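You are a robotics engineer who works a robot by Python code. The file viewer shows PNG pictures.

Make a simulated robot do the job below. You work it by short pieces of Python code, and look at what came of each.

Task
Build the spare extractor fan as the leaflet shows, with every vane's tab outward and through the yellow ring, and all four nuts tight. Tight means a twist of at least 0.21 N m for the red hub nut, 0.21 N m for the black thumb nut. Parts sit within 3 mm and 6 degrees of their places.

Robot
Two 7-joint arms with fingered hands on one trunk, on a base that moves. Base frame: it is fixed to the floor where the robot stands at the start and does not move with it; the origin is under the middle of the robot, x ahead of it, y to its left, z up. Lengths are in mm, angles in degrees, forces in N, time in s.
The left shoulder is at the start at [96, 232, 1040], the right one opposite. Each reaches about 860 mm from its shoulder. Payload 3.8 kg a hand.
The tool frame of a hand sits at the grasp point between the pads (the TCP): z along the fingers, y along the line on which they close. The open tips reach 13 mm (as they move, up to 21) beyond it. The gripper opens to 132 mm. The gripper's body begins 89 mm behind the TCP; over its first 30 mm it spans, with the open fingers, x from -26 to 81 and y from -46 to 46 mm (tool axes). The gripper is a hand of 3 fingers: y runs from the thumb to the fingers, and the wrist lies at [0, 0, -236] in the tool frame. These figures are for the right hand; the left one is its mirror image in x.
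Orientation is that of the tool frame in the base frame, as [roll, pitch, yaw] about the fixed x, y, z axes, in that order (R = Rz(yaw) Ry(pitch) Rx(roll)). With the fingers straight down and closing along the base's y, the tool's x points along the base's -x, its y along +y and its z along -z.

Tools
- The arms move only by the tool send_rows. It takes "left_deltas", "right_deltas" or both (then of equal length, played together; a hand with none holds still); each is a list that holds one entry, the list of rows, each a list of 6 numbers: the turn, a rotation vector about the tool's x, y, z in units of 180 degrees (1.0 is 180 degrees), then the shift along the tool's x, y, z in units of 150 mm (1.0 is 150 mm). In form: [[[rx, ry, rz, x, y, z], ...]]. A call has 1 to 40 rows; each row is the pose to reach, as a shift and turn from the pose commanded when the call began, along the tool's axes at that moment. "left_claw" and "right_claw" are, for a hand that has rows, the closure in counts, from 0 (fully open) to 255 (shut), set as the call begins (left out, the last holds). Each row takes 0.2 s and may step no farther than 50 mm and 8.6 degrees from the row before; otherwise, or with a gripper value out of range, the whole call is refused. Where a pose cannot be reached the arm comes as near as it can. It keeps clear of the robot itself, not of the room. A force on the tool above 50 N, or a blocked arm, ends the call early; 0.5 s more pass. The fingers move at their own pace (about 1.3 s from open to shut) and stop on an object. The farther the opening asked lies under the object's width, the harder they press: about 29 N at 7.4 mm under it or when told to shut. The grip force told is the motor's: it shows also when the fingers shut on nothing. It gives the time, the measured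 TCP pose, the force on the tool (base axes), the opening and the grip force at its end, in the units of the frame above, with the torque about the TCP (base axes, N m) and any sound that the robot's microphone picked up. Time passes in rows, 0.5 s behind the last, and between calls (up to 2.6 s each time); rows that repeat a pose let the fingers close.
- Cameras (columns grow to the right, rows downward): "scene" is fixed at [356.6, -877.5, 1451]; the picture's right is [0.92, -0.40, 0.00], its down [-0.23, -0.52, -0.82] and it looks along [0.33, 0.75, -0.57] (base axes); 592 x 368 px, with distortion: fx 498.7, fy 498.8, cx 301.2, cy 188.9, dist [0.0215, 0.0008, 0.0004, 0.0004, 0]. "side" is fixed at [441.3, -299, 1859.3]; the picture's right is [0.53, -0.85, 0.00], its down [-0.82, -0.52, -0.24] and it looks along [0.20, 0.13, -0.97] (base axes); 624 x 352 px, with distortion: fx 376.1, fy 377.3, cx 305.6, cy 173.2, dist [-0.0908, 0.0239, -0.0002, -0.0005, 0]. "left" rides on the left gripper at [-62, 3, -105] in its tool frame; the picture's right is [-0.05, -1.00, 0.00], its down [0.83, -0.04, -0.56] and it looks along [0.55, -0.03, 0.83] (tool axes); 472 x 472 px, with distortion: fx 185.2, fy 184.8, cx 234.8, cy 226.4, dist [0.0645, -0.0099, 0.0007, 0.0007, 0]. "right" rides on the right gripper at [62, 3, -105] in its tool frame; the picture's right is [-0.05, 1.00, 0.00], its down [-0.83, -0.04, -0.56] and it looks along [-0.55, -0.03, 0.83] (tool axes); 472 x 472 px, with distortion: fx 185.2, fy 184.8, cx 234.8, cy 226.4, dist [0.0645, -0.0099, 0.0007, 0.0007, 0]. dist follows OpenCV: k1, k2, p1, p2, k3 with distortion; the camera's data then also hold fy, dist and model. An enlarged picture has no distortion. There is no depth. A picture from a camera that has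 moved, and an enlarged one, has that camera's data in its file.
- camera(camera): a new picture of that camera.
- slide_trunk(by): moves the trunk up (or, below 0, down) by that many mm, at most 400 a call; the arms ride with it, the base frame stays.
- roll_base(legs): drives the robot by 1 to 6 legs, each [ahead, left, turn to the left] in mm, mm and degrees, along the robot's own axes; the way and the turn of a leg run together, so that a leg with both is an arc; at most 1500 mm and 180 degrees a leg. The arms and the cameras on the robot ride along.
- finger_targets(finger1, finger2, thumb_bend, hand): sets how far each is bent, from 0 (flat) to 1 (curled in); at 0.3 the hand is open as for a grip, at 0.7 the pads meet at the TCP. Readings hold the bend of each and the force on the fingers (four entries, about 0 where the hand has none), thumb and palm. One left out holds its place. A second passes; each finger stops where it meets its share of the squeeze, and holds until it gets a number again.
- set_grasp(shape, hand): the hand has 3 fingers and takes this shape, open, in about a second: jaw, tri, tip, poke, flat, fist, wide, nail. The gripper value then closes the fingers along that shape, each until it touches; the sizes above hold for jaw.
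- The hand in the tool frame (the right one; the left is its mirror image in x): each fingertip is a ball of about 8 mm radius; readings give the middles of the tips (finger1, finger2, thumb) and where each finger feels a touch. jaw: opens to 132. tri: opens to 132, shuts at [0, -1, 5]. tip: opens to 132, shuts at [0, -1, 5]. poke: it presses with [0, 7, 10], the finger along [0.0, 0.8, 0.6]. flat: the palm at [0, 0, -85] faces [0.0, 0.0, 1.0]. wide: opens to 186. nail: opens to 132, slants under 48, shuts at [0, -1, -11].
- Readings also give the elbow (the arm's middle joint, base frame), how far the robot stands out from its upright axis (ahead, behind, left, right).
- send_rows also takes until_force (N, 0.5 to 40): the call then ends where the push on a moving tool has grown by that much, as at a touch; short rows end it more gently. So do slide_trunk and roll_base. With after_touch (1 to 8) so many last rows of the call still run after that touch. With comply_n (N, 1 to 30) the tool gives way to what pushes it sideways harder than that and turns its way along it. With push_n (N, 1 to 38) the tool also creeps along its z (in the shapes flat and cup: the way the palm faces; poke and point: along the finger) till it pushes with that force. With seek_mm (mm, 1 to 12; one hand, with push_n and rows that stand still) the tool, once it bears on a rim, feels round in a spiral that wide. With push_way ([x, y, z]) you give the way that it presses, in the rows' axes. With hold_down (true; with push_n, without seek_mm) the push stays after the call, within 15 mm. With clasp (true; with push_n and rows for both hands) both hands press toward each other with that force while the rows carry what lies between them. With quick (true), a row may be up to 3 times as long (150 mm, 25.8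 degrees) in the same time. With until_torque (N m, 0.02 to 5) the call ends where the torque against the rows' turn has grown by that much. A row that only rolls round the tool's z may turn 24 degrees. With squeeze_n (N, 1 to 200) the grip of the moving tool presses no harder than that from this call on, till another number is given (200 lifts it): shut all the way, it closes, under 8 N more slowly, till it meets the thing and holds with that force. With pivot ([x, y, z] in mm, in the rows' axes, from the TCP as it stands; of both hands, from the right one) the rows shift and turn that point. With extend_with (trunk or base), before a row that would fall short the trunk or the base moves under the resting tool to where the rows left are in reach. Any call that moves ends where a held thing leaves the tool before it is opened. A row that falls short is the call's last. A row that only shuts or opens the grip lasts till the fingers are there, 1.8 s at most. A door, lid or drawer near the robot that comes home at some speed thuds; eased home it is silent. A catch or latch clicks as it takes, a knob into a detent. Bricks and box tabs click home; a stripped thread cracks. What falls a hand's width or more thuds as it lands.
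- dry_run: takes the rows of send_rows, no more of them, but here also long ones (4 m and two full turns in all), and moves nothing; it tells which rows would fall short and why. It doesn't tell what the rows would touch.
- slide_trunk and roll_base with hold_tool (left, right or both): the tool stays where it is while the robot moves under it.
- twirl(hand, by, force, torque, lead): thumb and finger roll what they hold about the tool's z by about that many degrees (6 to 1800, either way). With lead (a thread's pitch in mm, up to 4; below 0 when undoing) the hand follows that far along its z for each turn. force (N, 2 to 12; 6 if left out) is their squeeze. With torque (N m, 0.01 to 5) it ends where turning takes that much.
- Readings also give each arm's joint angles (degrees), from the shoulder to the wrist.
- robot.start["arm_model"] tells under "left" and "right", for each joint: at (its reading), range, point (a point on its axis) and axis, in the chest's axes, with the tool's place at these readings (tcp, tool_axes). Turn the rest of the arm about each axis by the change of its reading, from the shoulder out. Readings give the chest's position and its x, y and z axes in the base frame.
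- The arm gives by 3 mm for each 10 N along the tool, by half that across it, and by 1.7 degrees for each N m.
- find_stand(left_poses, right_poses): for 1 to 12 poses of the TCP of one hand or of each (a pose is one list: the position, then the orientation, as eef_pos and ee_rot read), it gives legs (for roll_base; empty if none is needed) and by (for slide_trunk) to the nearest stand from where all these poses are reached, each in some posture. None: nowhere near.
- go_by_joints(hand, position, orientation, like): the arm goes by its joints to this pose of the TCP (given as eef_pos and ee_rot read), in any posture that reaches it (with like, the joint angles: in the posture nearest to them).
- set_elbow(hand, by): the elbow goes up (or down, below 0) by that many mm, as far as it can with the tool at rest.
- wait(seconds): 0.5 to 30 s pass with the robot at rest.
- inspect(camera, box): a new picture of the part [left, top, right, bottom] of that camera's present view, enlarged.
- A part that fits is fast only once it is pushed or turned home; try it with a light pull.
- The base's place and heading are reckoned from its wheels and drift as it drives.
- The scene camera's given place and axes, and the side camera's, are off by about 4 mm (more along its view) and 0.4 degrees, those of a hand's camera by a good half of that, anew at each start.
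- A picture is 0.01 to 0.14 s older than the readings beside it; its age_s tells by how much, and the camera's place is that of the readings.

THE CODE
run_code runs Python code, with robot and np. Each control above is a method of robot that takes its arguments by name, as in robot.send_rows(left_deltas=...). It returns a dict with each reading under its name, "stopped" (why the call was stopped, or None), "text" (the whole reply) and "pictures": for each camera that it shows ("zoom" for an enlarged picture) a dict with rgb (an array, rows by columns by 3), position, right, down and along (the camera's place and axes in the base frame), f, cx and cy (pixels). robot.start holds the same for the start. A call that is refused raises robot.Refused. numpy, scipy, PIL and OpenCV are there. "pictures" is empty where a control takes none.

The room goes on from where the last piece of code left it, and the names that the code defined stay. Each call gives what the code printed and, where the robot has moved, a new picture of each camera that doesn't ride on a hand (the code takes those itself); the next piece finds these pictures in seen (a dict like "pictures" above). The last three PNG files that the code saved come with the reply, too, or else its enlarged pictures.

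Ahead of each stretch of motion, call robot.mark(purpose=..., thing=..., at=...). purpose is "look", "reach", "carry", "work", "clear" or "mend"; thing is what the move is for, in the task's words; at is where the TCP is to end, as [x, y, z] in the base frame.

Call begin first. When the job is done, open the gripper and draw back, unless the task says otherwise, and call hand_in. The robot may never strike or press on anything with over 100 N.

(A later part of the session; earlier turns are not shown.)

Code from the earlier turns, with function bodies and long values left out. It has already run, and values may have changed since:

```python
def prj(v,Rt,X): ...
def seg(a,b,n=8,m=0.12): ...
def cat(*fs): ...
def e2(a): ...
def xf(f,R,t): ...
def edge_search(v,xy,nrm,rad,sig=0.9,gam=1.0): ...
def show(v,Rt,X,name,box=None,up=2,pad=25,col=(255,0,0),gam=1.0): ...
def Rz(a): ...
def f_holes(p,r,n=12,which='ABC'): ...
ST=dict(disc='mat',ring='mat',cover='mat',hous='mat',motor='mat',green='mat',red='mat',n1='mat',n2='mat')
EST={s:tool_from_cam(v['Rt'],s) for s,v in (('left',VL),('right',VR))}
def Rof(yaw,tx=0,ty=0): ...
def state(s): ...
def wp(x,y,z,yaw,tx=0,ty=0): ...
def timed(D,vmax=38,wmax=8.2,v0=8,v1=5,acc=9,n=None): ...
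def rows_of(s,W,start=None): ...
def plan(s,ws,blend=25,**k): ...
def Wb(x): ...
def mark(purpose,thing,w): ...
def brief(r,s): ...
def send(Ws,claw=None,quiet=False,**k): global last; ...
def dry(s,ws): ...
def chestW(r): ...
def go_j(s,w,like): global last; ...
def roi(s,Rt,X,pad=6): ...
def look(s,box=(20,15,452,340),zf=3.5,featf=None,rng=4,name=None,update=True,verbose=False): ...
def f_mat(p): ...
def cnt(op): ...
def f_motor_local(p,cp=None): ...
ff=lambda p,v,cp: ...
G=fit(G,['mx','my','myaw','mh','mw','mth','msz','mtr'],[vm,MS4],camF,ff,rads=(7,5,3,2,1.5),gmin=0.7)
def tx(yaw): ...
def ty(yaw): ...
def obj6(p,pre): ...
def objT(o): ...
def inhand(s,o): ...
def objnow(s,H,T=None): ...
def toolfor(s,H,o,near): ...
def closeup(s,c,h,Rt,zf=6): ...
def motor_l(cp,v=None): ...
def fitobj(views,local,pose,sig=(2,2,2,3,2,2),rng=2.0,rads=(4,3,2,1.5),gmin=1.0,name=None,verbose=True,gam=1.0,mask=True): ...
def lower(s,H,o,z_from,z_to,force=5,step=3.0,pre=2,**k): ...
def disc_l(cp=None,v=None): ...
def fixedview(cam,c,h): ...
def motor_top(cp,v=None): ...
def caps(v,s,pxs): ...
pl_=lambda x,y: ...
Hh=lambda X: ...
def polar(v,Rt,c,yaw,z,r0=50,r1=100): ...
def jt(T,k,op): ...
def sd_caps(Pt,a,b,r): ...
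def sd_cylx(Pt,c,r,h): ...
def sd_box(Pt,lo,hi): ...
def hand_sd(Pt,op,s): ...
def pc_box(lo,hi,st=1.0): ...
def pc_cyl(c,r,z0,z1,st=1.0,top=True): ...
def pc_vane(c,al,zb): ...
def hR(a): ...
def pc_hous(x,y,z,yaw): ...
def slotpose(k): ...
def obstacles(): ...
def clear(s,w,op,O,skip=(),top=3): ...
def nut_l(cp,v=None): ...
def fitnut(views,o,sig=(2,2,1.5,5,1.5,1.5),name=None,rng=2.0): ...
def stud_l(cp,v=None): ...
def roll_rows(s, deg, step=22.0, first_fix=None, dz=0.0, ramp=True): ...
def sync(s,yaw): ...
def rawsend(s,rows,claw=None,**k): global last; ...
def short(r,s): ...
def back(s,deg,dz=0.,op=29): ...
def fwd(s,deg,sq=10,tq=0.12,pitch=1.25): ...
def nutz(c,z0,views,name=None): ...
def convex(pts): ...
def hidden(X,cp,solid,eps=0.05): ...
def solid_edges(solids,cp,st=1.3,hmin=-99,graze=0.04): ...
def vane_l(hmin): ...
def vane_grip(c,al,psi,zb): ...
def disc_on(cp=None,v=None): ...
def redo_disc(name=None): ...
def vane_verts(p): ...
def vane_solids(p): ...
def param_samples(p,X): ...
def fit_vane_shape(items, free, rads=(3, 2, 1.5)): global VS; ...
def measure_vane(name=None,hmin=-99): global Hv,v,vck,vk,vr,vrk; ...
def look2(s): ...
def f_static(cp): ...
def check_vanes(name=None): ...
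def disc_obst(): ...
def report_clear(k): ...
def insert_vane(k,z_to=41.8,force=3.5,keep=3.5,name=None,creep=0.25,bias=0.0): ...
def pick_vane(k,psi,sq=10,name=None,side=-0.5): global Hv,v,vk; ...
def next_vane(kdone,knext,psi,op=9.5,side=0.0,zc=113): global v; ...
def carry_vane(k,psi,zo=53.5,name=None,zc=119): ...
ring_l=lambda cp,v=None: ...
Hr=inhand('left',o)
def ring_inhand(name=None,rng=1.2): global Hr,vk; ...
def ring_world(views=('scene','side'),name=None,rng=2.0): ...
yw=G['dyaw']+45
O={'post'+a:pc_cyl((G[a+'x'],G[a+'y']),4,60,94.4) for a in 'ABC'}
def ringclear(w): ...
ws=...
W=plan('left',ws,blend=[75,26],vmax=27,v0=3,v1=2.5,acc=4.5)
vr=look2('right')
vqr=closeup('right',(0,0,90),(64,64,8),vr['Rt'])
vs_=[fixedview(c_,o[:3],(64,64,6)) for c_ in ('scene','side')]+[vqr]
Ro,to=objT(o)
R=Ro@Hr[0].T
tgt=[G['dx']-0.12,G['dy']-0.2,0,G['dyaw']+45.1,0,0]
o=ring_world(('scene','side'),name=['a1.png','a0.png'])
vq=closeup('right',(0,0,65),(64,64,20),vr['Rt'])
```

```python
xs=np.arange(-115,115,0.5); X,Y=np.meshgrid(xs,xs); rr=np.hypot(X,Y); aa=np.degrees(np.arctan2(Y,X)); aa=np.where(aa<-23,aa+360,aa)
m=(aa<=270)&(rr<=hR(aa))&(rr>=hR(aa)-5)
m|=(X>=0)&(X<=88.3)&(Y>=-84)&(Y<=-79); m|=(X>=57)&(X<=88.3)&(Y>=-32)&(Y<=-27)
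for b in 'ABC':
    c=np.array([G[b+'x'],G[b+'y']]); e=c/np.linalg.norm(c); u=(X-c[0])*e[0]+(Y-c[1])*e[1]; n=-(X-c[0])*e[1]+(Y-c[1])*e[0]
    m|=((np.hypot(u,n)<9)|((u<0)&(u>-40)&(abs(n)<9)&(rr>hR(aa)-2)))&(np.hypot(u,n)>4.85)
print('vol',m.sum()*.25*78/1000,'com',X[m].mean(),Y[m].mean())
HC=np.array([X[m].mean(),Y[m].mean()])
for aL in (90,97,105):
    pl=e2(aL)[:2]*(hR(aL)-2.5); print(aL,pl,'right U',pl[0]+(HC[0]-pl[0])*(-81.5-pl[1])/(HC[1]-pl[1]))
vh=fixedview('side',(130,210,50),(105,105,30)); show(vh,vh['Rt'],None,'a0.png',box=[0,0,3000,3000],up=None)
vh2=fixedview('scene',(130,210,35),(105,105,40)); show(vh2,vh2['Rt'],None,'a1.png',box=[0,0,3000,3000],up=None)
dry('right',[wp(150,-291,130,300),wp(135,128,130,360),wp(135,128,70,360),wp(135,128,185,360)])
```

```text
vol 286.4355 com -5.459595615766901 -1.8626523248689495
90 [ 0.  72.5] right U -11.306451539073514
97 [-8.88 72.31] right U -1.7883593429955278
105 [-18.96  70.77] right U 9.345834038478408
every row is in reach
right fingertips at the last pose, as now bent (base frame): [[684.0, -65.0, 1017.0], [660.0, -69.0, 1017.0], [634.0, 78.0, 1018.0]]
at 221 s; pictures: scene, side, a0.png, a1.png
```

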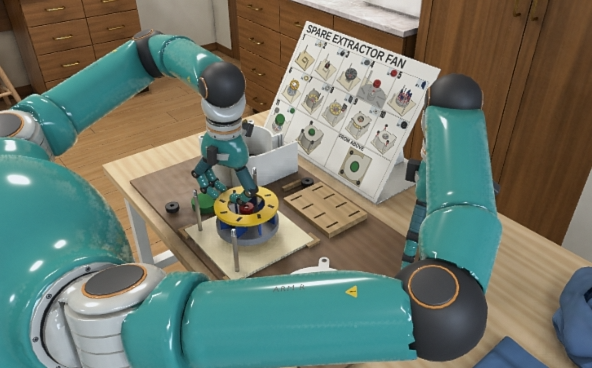

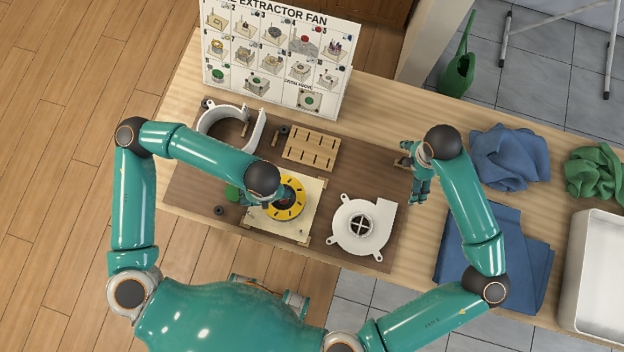

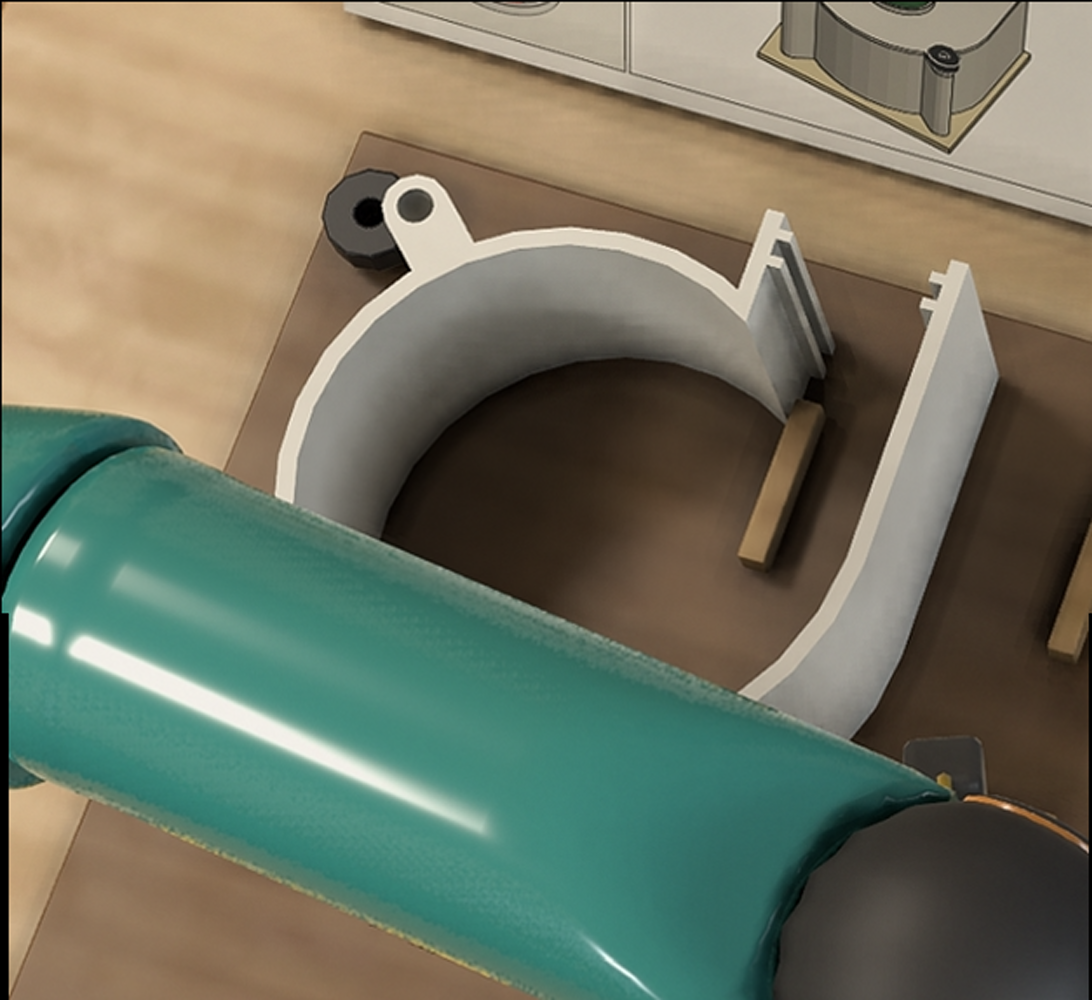

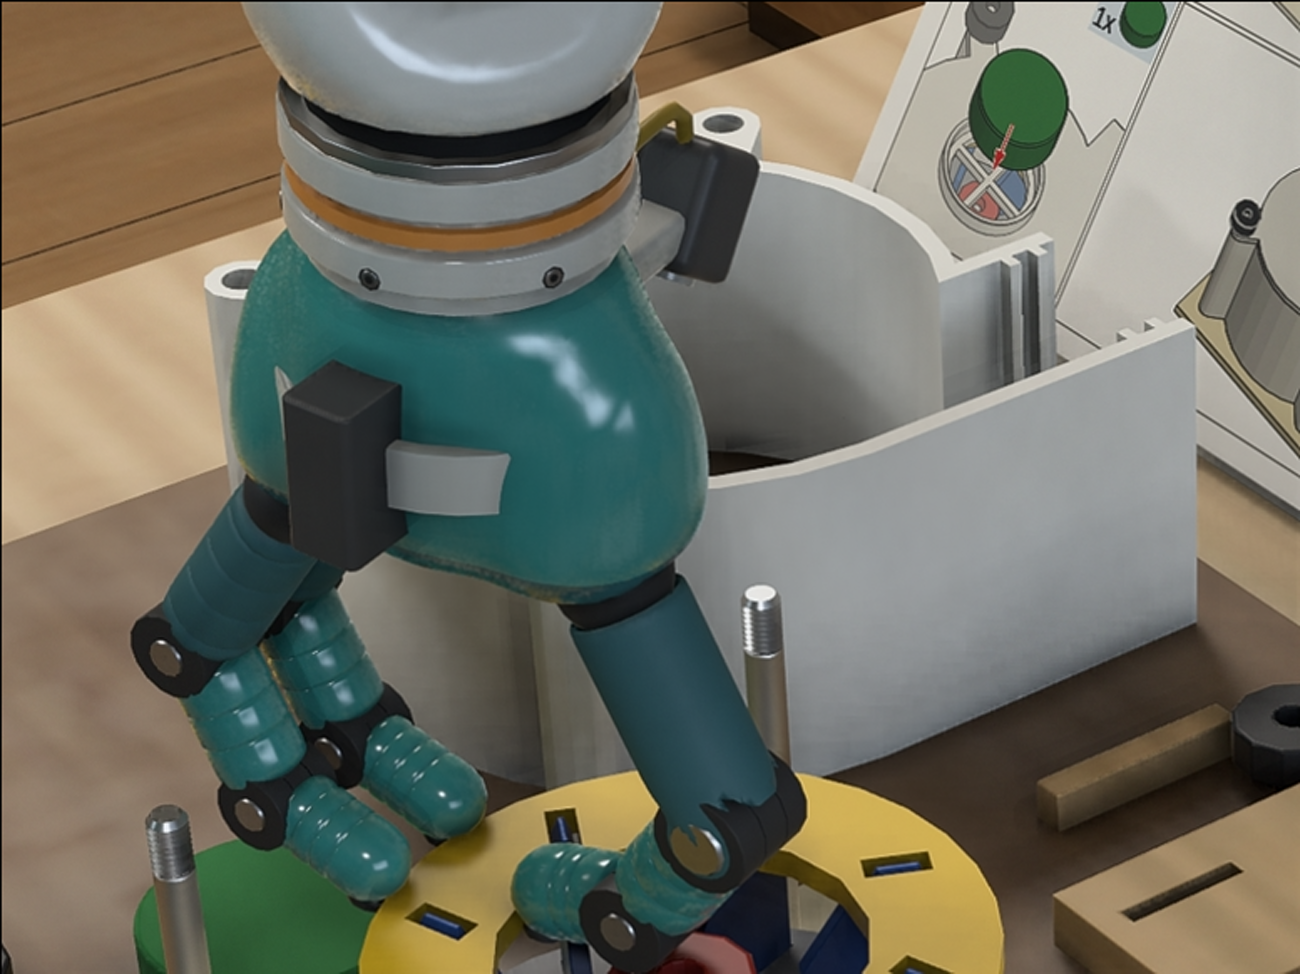

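```python
w=state('left'); Rh,th=objT([G['hx'],G['hy'],G['hz'],G['hyaw'],0,0])
pL=Rh@(e2(105)*(hR(105)-2.5))+th; pR=Rh@np.array([13,-81.5,0])+th; psL=195+G['hyaw']; psR=360+G['hyaw']; print(pL,pR)
mark('clear','yellow ring',wp(pL[0],pL[1],112,psL))
w1=w-[0,0,0.7,0,0,0]
W=np.vstack([[w1,w1],plan('left',[w1+[0,0,14,0,0,0],np.r_[w1[:2],122,w1[3],0,0],wp(pL[0],pL[1],122,psL),wp(pL[0],pL[1],112,psL)],blend=[1,26,9],v0=4,v1=6,acc=9)])
send({'left':W},claw={'left':cnt(30)})
vs_=[fixedview(c_,(0,0,60),(64,64,20)) for c_ in ('scene','side')]
o=fitobj(vs_,ring_l,[G['dx'],G['dy'],72.4,G['dyaw'],0,0],sig=(1,1,1,1,1,1),rng=1.2,name=['a1.png','a0.png'])
G.update(yx=o[0],yy=o[1],yz=o[2],yyaw=o[3]); ST['ring']='on'; ST['disc']='hidden'
vq=closeup('right',(0,0,65),(64,64,20),vr['Rt']); show(vq,vq['Rt'],None,'a2.png',box=[0,0,3000,3000],up=None,gam=1.0)
```

```text
[111.03 280.49  72.39] [144.72 128.59  72.39]
[225.4] left read [112.17 278.67 111.45] yaw -164.5 F [ 0.58 -0.56 -0.1 ] T [0.01 0.03 0.  ] open 30.0 grip 0.0 ff [0.1, 0.0, 0.0, 0.0, 0.1, 0.0] q [118.9, 81.8, -63.1, 99.4, -75.3, 104.9, -26.7] tips [[-11.9, 22.8, -11.0], [11.6, 23.1, -11.5], [0.2, -24.2, -12.2]] trunk 161.0 stopped None
   >> left joints allow a turn about the tool's z of: [140.0, -200.0]
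[('scene', 112, 112, 0.05), ('side', 110, 112, 0.11)]
ox=0.94(0.03) oy=-0.28(0.03) oz=72.41(0.04) oyaw=-0.92(0.03) otx=-0.03(0.04) oty=-0.01(0.04)
at 225 s; pictures: scene, side, a1.png, a0.png, a2.png
```

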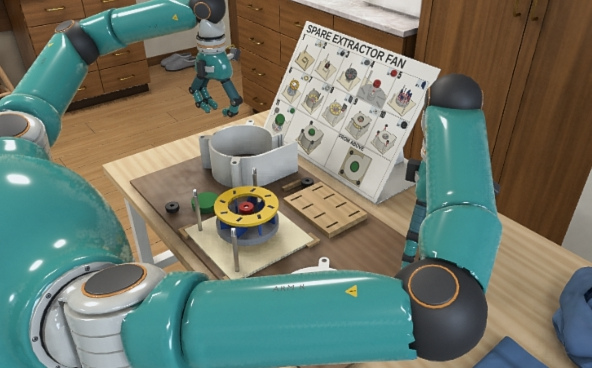

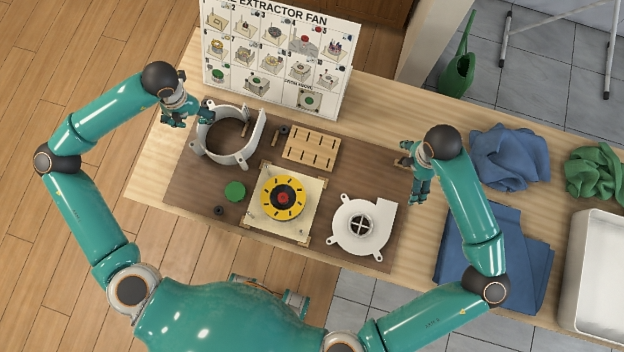

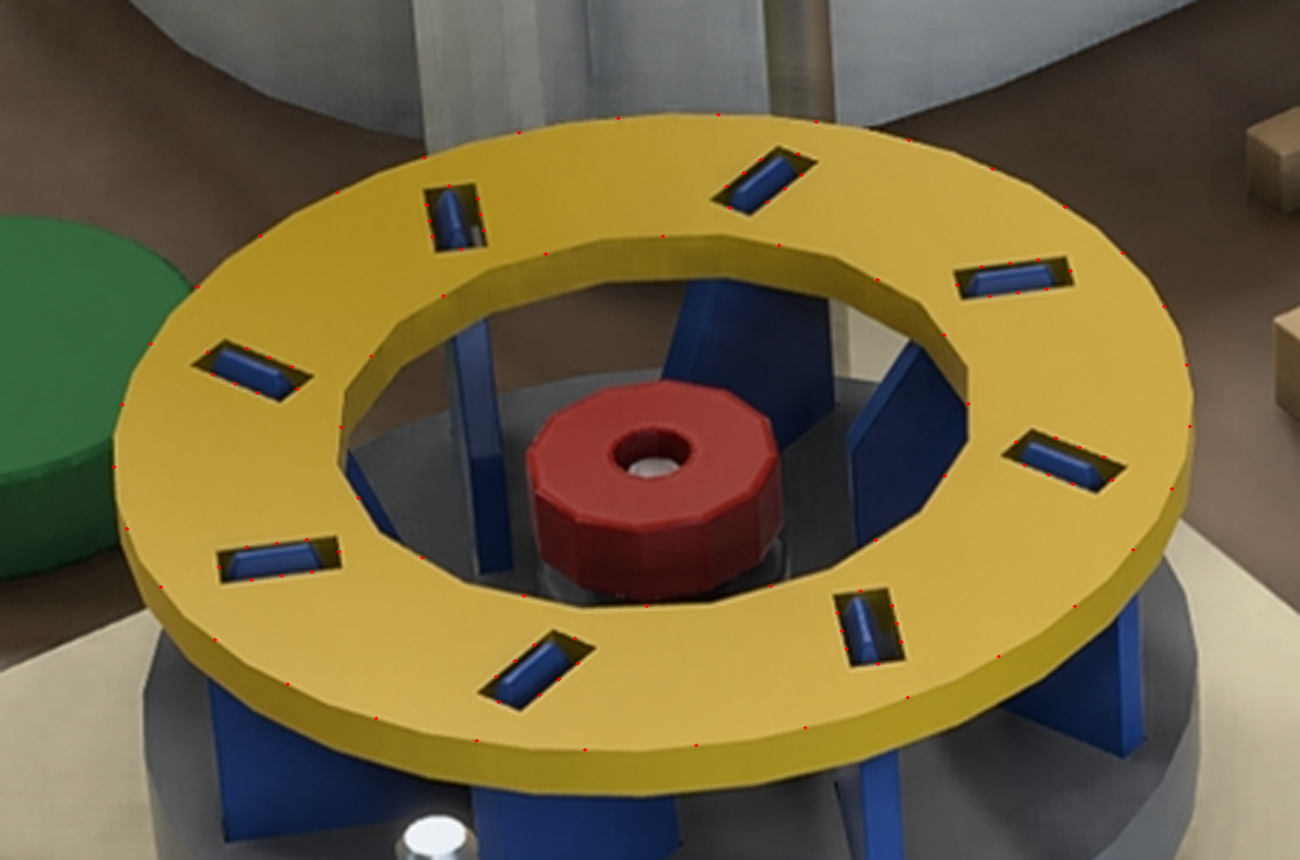

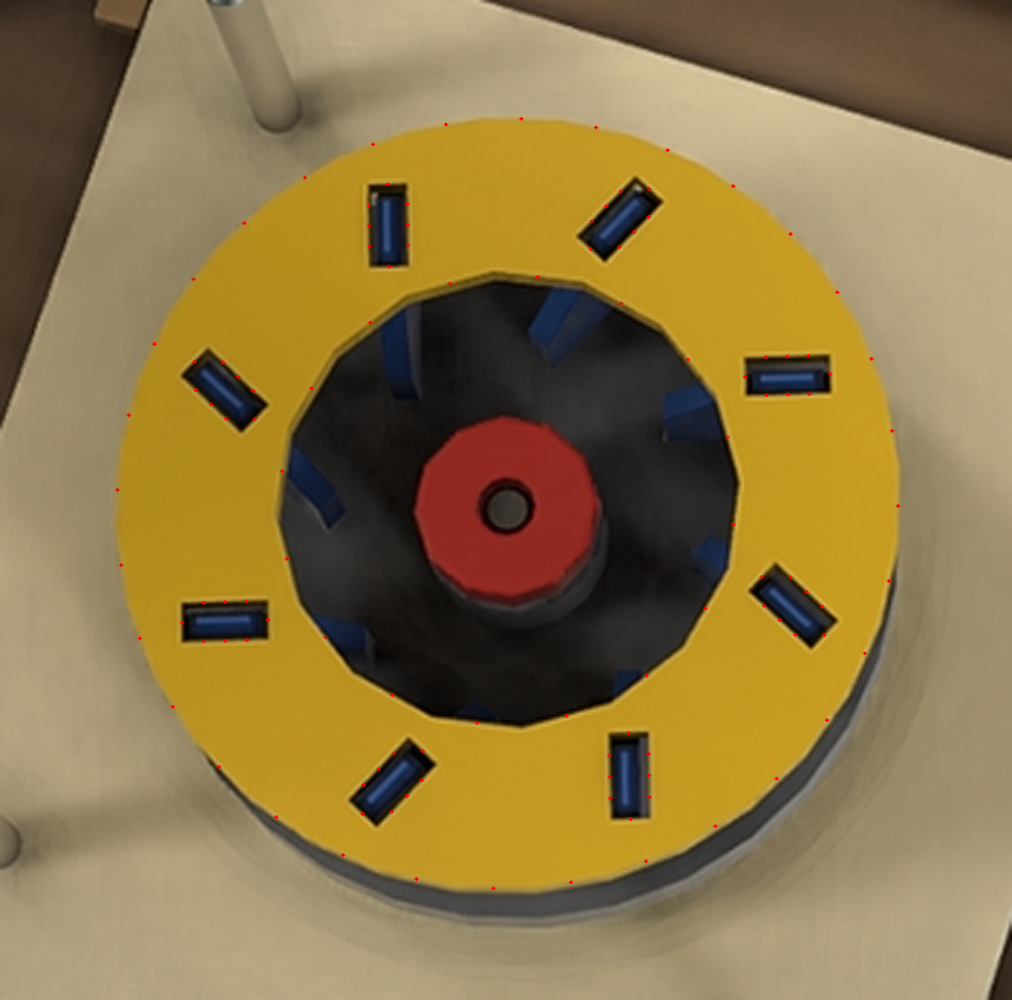

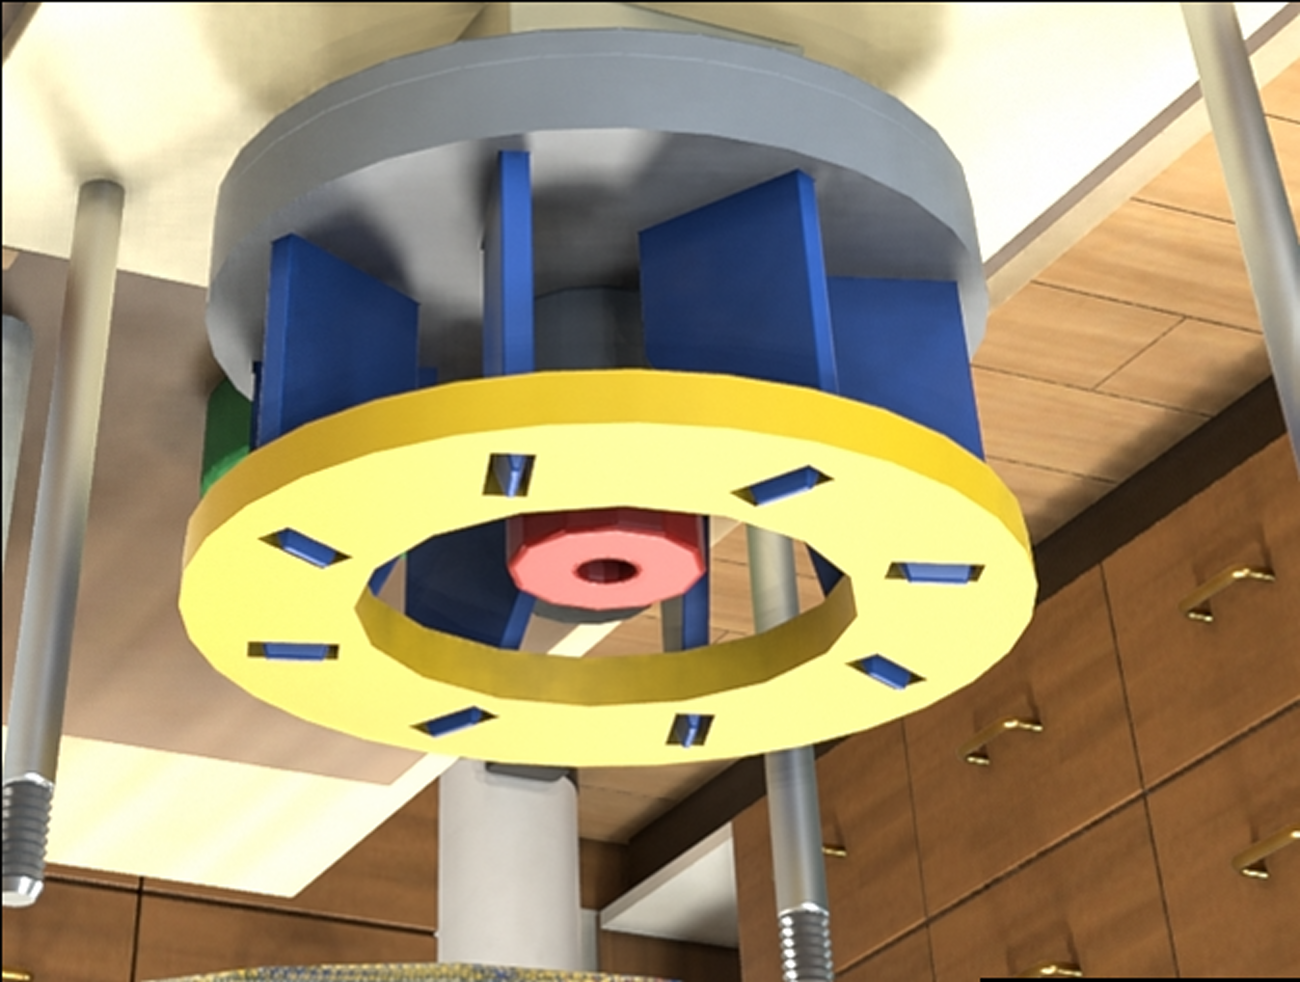

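```python
v=look('left',rng=4,name='a2.png')
vh=fixedview('side',(130,210,50),(105,105,30)); vh2=fixedview('scene',(130,210,35),(105,105,40))
def hous_curves(st=5):
    a=np.radians(np.arange(-16,270.1,st)); fs=[]
    for k in (0,5):
        r=hR(np.degrees(a))-k; X=np.stack([r*np.cos(a),r*np.sin(a),0*a],1); T=np.stack([-np.sin(a),np.cos(a),0*a],1); ok=np.ones(len(a),bool)
        if k==0:
            for b in 'ABC':
                ab=np.degrees(np.arctan2(G[b+'y'],G[b+'x']))%360; ok&=np.abs(np.degrees(a)-ab)>9
        fs.append((X[ok],T[ok]))
    fs+=[seg([6,-84.1,0],[86,-84.1,0],10),seg([6,-79.1,0],[70,-79.1,0],8),seg([68,-27,0],[86,-27,0],4),seg([60,-32,0],[71,-32,0],3),seg([88.3,-83.3,0],[88.3,-80,0],2),seg([88.3,-31,0],[88.3,-28,0],2)]
    for b in 'ABC':
        c=np.array([G[b+'x'],G[b+'y'],0]); e=c/np.linalg.norm(c); n=np.array([-e[1],e[0],0])
        for sg in (1,-1): fs.append(seg(c+9*sg*n-12*e,c+9*sg*n-1*e,3))
    return cat(*fs)
F0=cat(hous_curves(),f_holes(G,G['hhr'],12))
oh=fitobj([vh,vh2],lambda cp,v:f_holes(G,G['hhr'],16),[G['hx'],G['hy'],G['hz'],G['hyaw'],0,0],sig=(1,1,1,1,.05,.05),rng=0,rads=(3,2,1.5))
Rh,th=objT(oh); Xw,Tw=xf(hous_curves(),Rh,th); res=[]
for v_ in (vh,vh2):
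    Rt=v_['Rt']; xy=prj(v_,Rt,Xw); t2=prj(v_,Rt,Xw+.1*Tw)-xy; t2/=np.linalg.norm(t2,axis=1)[:,None]; n=np.stack([-t2[:,1],t2[:,0]],1)
    off,g=edge_search(v_,xy,n,3.0); N=np.cross(Tw,[0,0,1]); s=((prj(v_,Rt,Xw+N)-xy)*n).sum(1); res.append((off/s,g,s))
print(np.round(res[0][0],1)); print(np.round(res[1][0],1)); print(np.round(res[0][1])); 
show(vh,vh['Rt'],xf(F0,Rh,th)[0],'a0.png',up=None); show(vh2,vh2['Rt'],xf(F0,Rh,th)[0],'a1.png',up=None)
```

```text
left seen [112.15 279.83 112.64 195.5    0.27  -0.12] d_cmd [ 1.13 -0.66  0.64 -0.15  0.27 -0.12] d_read [-0.02  1.16  1.2 ] n=310 inl=0.59 sd=[0.02 0.02 0.01 0.08 0.06 0.07]
[('side', 48, 48, 0.13), ('scene', 48, 48, 0.06)]
ox=130.83(0.05) oy=209.94(0.07) oz=72.41(0.06) oyaw=0.67(0.02) otx=-0.00(0.03) oty=0.00(0.03)
[-0.  -0.1  0.1 -0.1 -0.  -0.1 -0.2  0.  -0.2  0.  -0.2 -0.1  0.1 -1.2 -0.5  0.  -2.3  1.2 -0.2 -0.1 -0.1 -0.3  0.1 -0.4 -0.1 -0.3 -0.1 -0.1  0.8
 -0.3 -0.5 -0.1 -0.5 -0.4 -0.5 -0.5 -0.3 -0.6 -0.3 -0.6 -0.7 -0.5 -0.6 -0.7 -0.4 -0.7 -0.3 -0.1 -0.2  0.1 -0.2 -0.1 -0.2 -0.2  0.  -0.3 -0.  -0.2
 -0.2 -0.1 -0.3 -0.  -0.3  0.4 -0.8 -0.4 -1.4  1.  -0.1 -0.3 -0.2 -0.2 -0.3 -0.  -0.3 -0.2 -0.2 -0.3 -0.  -0.5 -0.1 -0.5 -0.4 -0.4 -0.6 -0.2 -0.6
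 -0.4 -0.6 -0.6 -0.4 -0.7 -0.4 -0.7 -0.6 -0.6 -0.7 -0.4 -0.7 -0.6 -0.7 -0.7 -0.5 -0.8 -0.4 -0.1 -0.1 -0.1 -0.1 -0.   0.  -0.   0.   0.   0.  -0.2
 -0.2 -0.1 -0.2 -0.1 -0.1 -0.  -0.   0.   0.   0.   0.   0.1  0.1  0.  -0.2 -0.2 -0.2 -0.3 -0.1 -0.1 -0.1  0.1  0.1  0.  -1.   0.2 -0.1 -0.  -0.1
  0.   0.1  0.  -0.1  0.1  0.1  0.1]
[ 0.1 -0.1  0.2 -0.1  0.1 -0.  -0.   0.3 -0.1  0.2 -0.  -0.1  0.1 -0.  -0.1  0.1 -0.2  0.  -0.2 -0.1 -0.1 -0.3 -0.  -0.4 -0.1 -0.4 -0.1 -0.3 -0.2
  0.7 -0.5 -0.1 -0.5 -0.3 -0.4 -0.5 -0.2 -0.5 -0.3 -0.5 -0.6 -0.4 -0.5 -0.6 -0.3 -0.6 -0.3  0.  -0.1  0.1 -0.1  0.  -0.  -0.1  0.1 -0.1  0.1 -0.1
 -0.   0.1 -0.1  0.1 -0.2 -0.  -0.1 -0.2  0.  -0.3 -0.  -0.3 -0.2 -0.2 -0.3 -0.  -0.3 -0.2 -0.3 -0.3 -0.2 -0.4 -0.3 -0.5 -0.4 -0.3 -0.5 -0.2 -0.5
 -0.4 -0.5 -0.6 -0.3 -0.6 -0.4 -0.6 -0.6 -0.5 -0.7 -0.4 -0.7 -0.6 -0.7 -0.8 -0.4 -0.7 -0.4 -0.1 -0.1  0.   0.   0.   0.   0.   0.   0.   0.  -0.2
 -0.2 -0.1 -0.1 -0.1 -0.1 -0.  -0.   0.   0.   0.1 -0.  -0.  -0.   0.1 -0.2  0.1  0.1 -0.1  0.   0.   0.   0.   0.   0.   0.1  0.8  0.  -0.  -0.1
 -0.  -0.1 -0.1 -0.  -0.  -0.  -0. ]
[ 83.  79.  85.  78.  76.  80.  86.  86.  83.  85.  78.   0.   1.   1.   0.  70.   0.  27.  74.  64.  64.  43.  22.   8.  13.  38.  42.  39.  34.
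  17.  21.  26.  22.  22.  21.  23.  24.  19.  20.  27.  21.  22.  27.  31.  35.  34.  35.  64.  64.  65.  60.  61.  57.  51.  49.  46.  52.  50.
  42.  43.  38.  53.   1.   1.   1.   0.   6.  94.   2.  30.  30.  30.  17.   6.  20.  17.  11.  10.   5.   9.  18.  35.  73. 104. 110. 107. 101.
 100. 107. 100.  83.  84.  78.  70.  75.  77.  76.  69.  70.  72.  79.  88. 100.  93.  93.  34.  32.  28.  31.  29.  24.  24.  17.  12.  14. 101.
 116. 118. 123. 119. 110.  98.  82.  81.  77.  49.  38.  18.  18.  36.  41.  40.  40.  39. 148. 112. 107.  95. 102.  96.   4.   3.   5.  20.  27.
  40.  43.  44.  43.  64.  70.  75.]
at 225 s; pictures: a2.png, a0.png, a1.png
```

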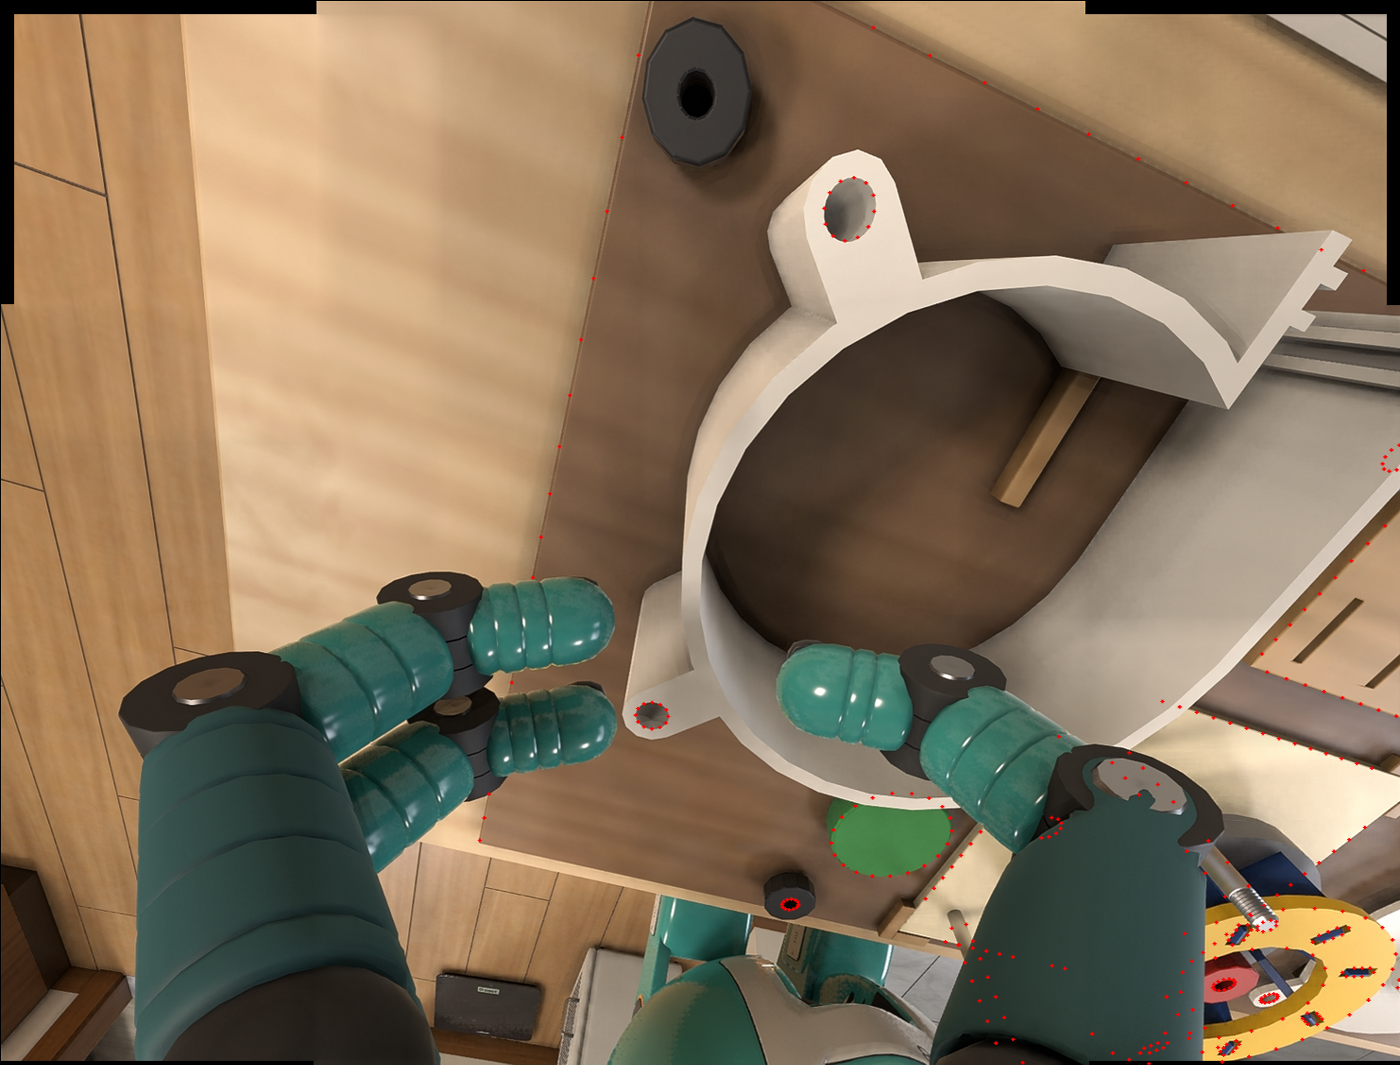

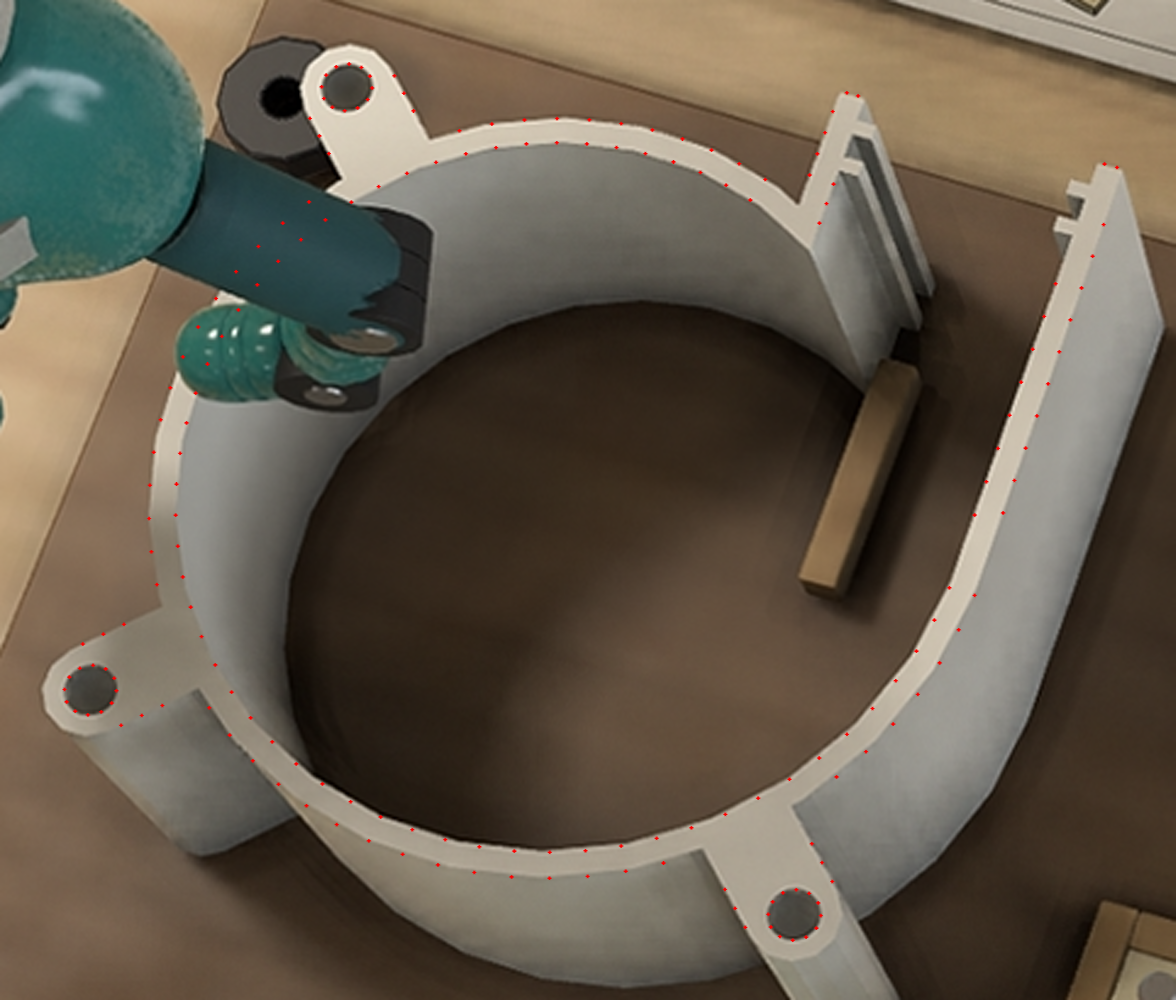

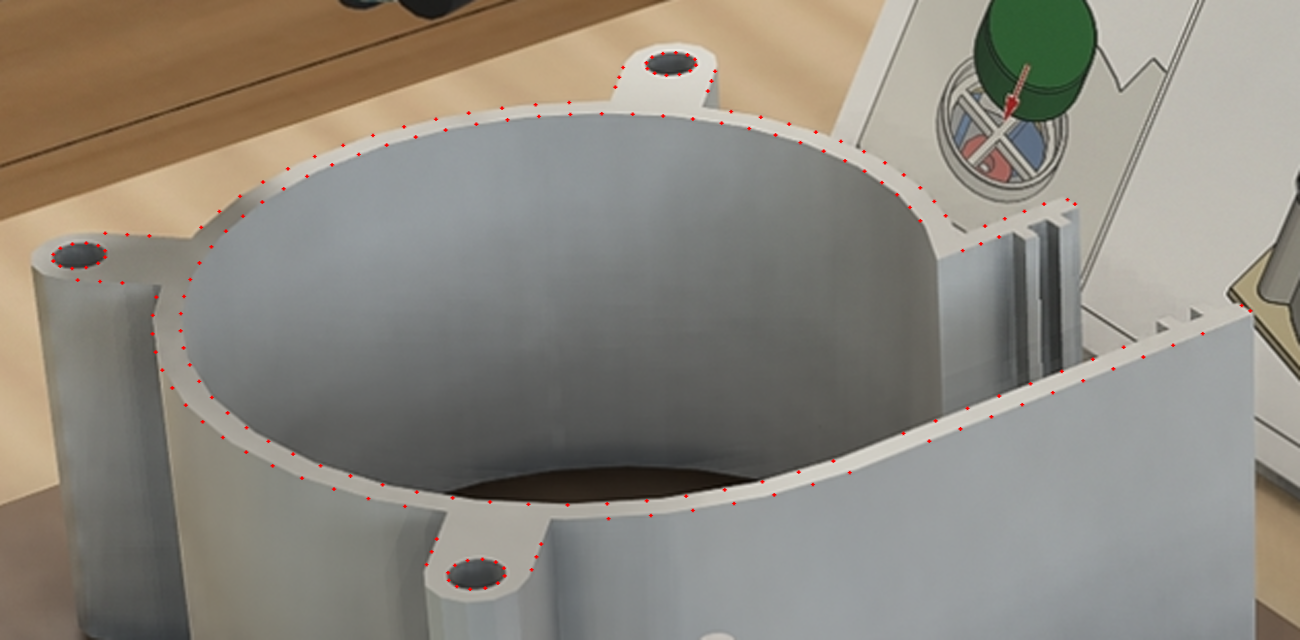

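```python
Xl,Tl=hous_curves(); (o0,g0,s0),(o1,g1,s1)=res
d=np.where((g0>12)&(np.abs(o0-o1)<0.35),(2*o0+o1)/3,np.where(g0>12,o0,o1)); d=np.clip(d,-0.8,0.3)
Xl=Xl+np.cross(Tl,[0,0,1])*d[:,None]; HF=cat((Xl,Tl),f_holes(G,G['hhr'],12))
hous_l=lambda cp,v=None: HF
G.update(hx=oh[0],hy=oh[1],hz=oh[2],hyaw=oh[3]); Rh,th=objT([G['hx'],G['hy'],G['hz'],G['hyaw'],0,0])
gL=np.r_[Rh@(e2(105)*(hR(105)-2.7))+th,195+G['hyaw'],0,0]; gR=np.r_[Rh@np.array([13,-81.6,0])+th,360+G['hyaw'],0,0]
for g_ in (gL,gR): g_[:3]+=0.6*ty(g_[3])
gL[2]=72.4+5-7; gR[2]=72.4+5-11; print(gL,gR)
WR=plan('right',[wp(146,-200,122,315),np.r_[gR[:2],122,gR[3:]],np.r_[gR[:2],93,gR[3:]]],blend=[40,26],v0=8,v1=4,acc=9)
n=len(WR); wl=state('left'); u=np.clip((np.arange(1,n+1)-2)/(n-3),0,1); u=u*u*(3-2*u); WL=np.array([wl+(np.r_[gL[:2],93,gL[3:]]-wl)*x for x in u])
print(n,robot.dry_run(left_deltas=[rows_of('left',WL)],right_deltas=[rows_of('right',WR)])['text'])
```

```text
[110.93 280.87  70.4  195.67   0.     0.  ] [144.79 127.9   66.4  360.67   0.     0.  ]
16 every row is in reach
left fingertips at the last pose, as now bent (base frame): [[589.0, 172.0, 939.0], [568.0, 159.0, 939.0], [602.0, 125.0, 940.0]]
right fingertips at the last pose, as now bent (base frame): [[694.0, -62.0, 925.0], [671.0, -66.0, 925.0], [643.0, 81.0, 926.0]]
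at 225 s; pictures: scene, side
```

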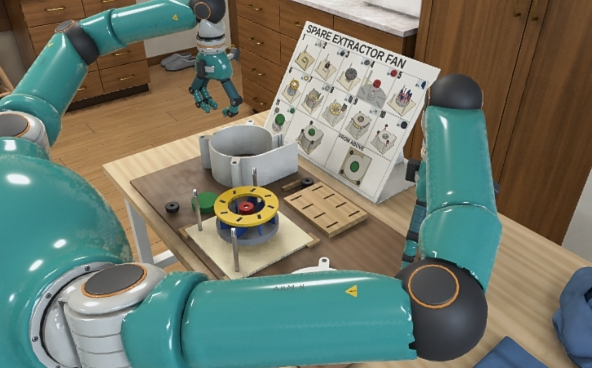

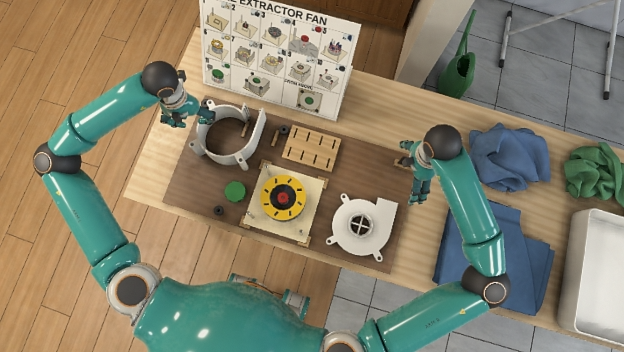

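```python
def Tof(w): return Rof(*w[3:]),np.array(w[:3])
HH={s:(Tof(g_)[0].T@Rh,Tof(g_)[0].T@(th-g_[:3])) for s,g_ in (('left',gL),('right',gR))}
path=[[G['hx'],G['hy'],72.4,.67,0,0],[G['hx'],G['hy'],130,.67,0,0],[G['hx'],G['hy'],188,.67,0,0],[65,105,188,0,0,0],[0,0,188,0,0,0],[0,0,130,0,0,0],[0,0,80,0,0,0]]
DL=np.vstack([WL[::3],[toolfor('left',HH['left'],p_,195) for p_ in path]]); DR=np.vstack([WR[::3],[toolfor('right',HH['right'],p_,360) for p_ in path]])
t_=robot.dry_run(left_deltas=[rows_of('left',DL)],right_deltas=[rows_of('right',DR)])['text']; print(t_)
if t_.startswith('every row is in reach'):
    mark('reach','housing',gL)
    last=robot.set_grasp(shape='jaw',hand='left')
    send({'left':WL,'right':WR},claw={'left':cnt(20),'right':cnt(20)})
    def f_st_h(cp): return cat(f_static(cp),xf(HF,Rh,th))
    v=look('left',rng=4,featf=f_st_h,name='a0.png'); vr=look('right',rng=4,featf=f_st_h,name='a1.png')
```

```text
every row is in reach
left fingertips at the last pose, as now bent (base frame): [[516.0, -64.0, 925.0], [496.0, -76.0, 925.0], [529.0, -111.0, 926.0]]
right fingertips at the last pose, as now bent (base frame): [[619.0, -299.0, 905.0], [595.0, -303.0, 905.0], [569.0, -155.0, 907.0]]
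[229.9] left read [110.49 280.15  93.15] yaw -164.4 F [0.66 0.14 0.4 ] T [-0.   -0.04 -0.01] open 20.3 grip 0.0 ff [0.1, 0.0, 0.1, 0.0, 0.0, 0.0] q [118.9, 83.0, -65.8, 101.0, -75.0, 102.0, -26.8] tips [[-12.6, 18.5, 5.1], [11.9, 18.5, 5.3], [0.3, -19.0, 2.9]] trunk 161.0 stopped None
   >> left joints allow a turn about the tool's z of: [140.0, -200.0] | right joints allow a turn about the tool's z of: [200.0, -140.0]
[229.9] right read [145.54 127.07  94.75] yaw 0.4 F [-0.53 -0.07  0.  ] T [0.01 0.03 0.  ] open 20.2 grip 0.1 ff [0.1, 0.0, 0.1, 0.0, 0.1, 0.0] q [137.3, 14.1, -71.6, 46.5, -81.9, 101.0, -26.5] tips [[12.2, 17.8, 4.8], [-11.7, 18.0, 4.9], [0.7, -20.6, 4.2]] trunk 161.0 stopped None
   >> left joints allow a turn about the tool's z of: [140.0, -200.0] | right joints allow a turn about the tool's z of: [200.0, -140.0]
left seen [110.46 280.4   93.6  195.62  -0.18   0.19] d_cmd [-0.47 -0.47  0.6  -0.05 -0.18  0.19] d_read [-0.03  0.25  0.45] n=392 inl=0.63 sd=[0.01 0.01 0.01 0.05 0.03 0.04]
right seen [145.08 127.74  93.4  360.51  -0.13  -0.03] d_cmd [ 0.29 -0.15  0.4  -0.16 -0.13 -0.03] d_read [-0.46  0.67 -1.35] n=342 inl=0.73 sd=[0.01 0.01 0.01 0.04 0.03 0.03]
at 230 s; pictures: scene, side, a0.png, a1.png
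```

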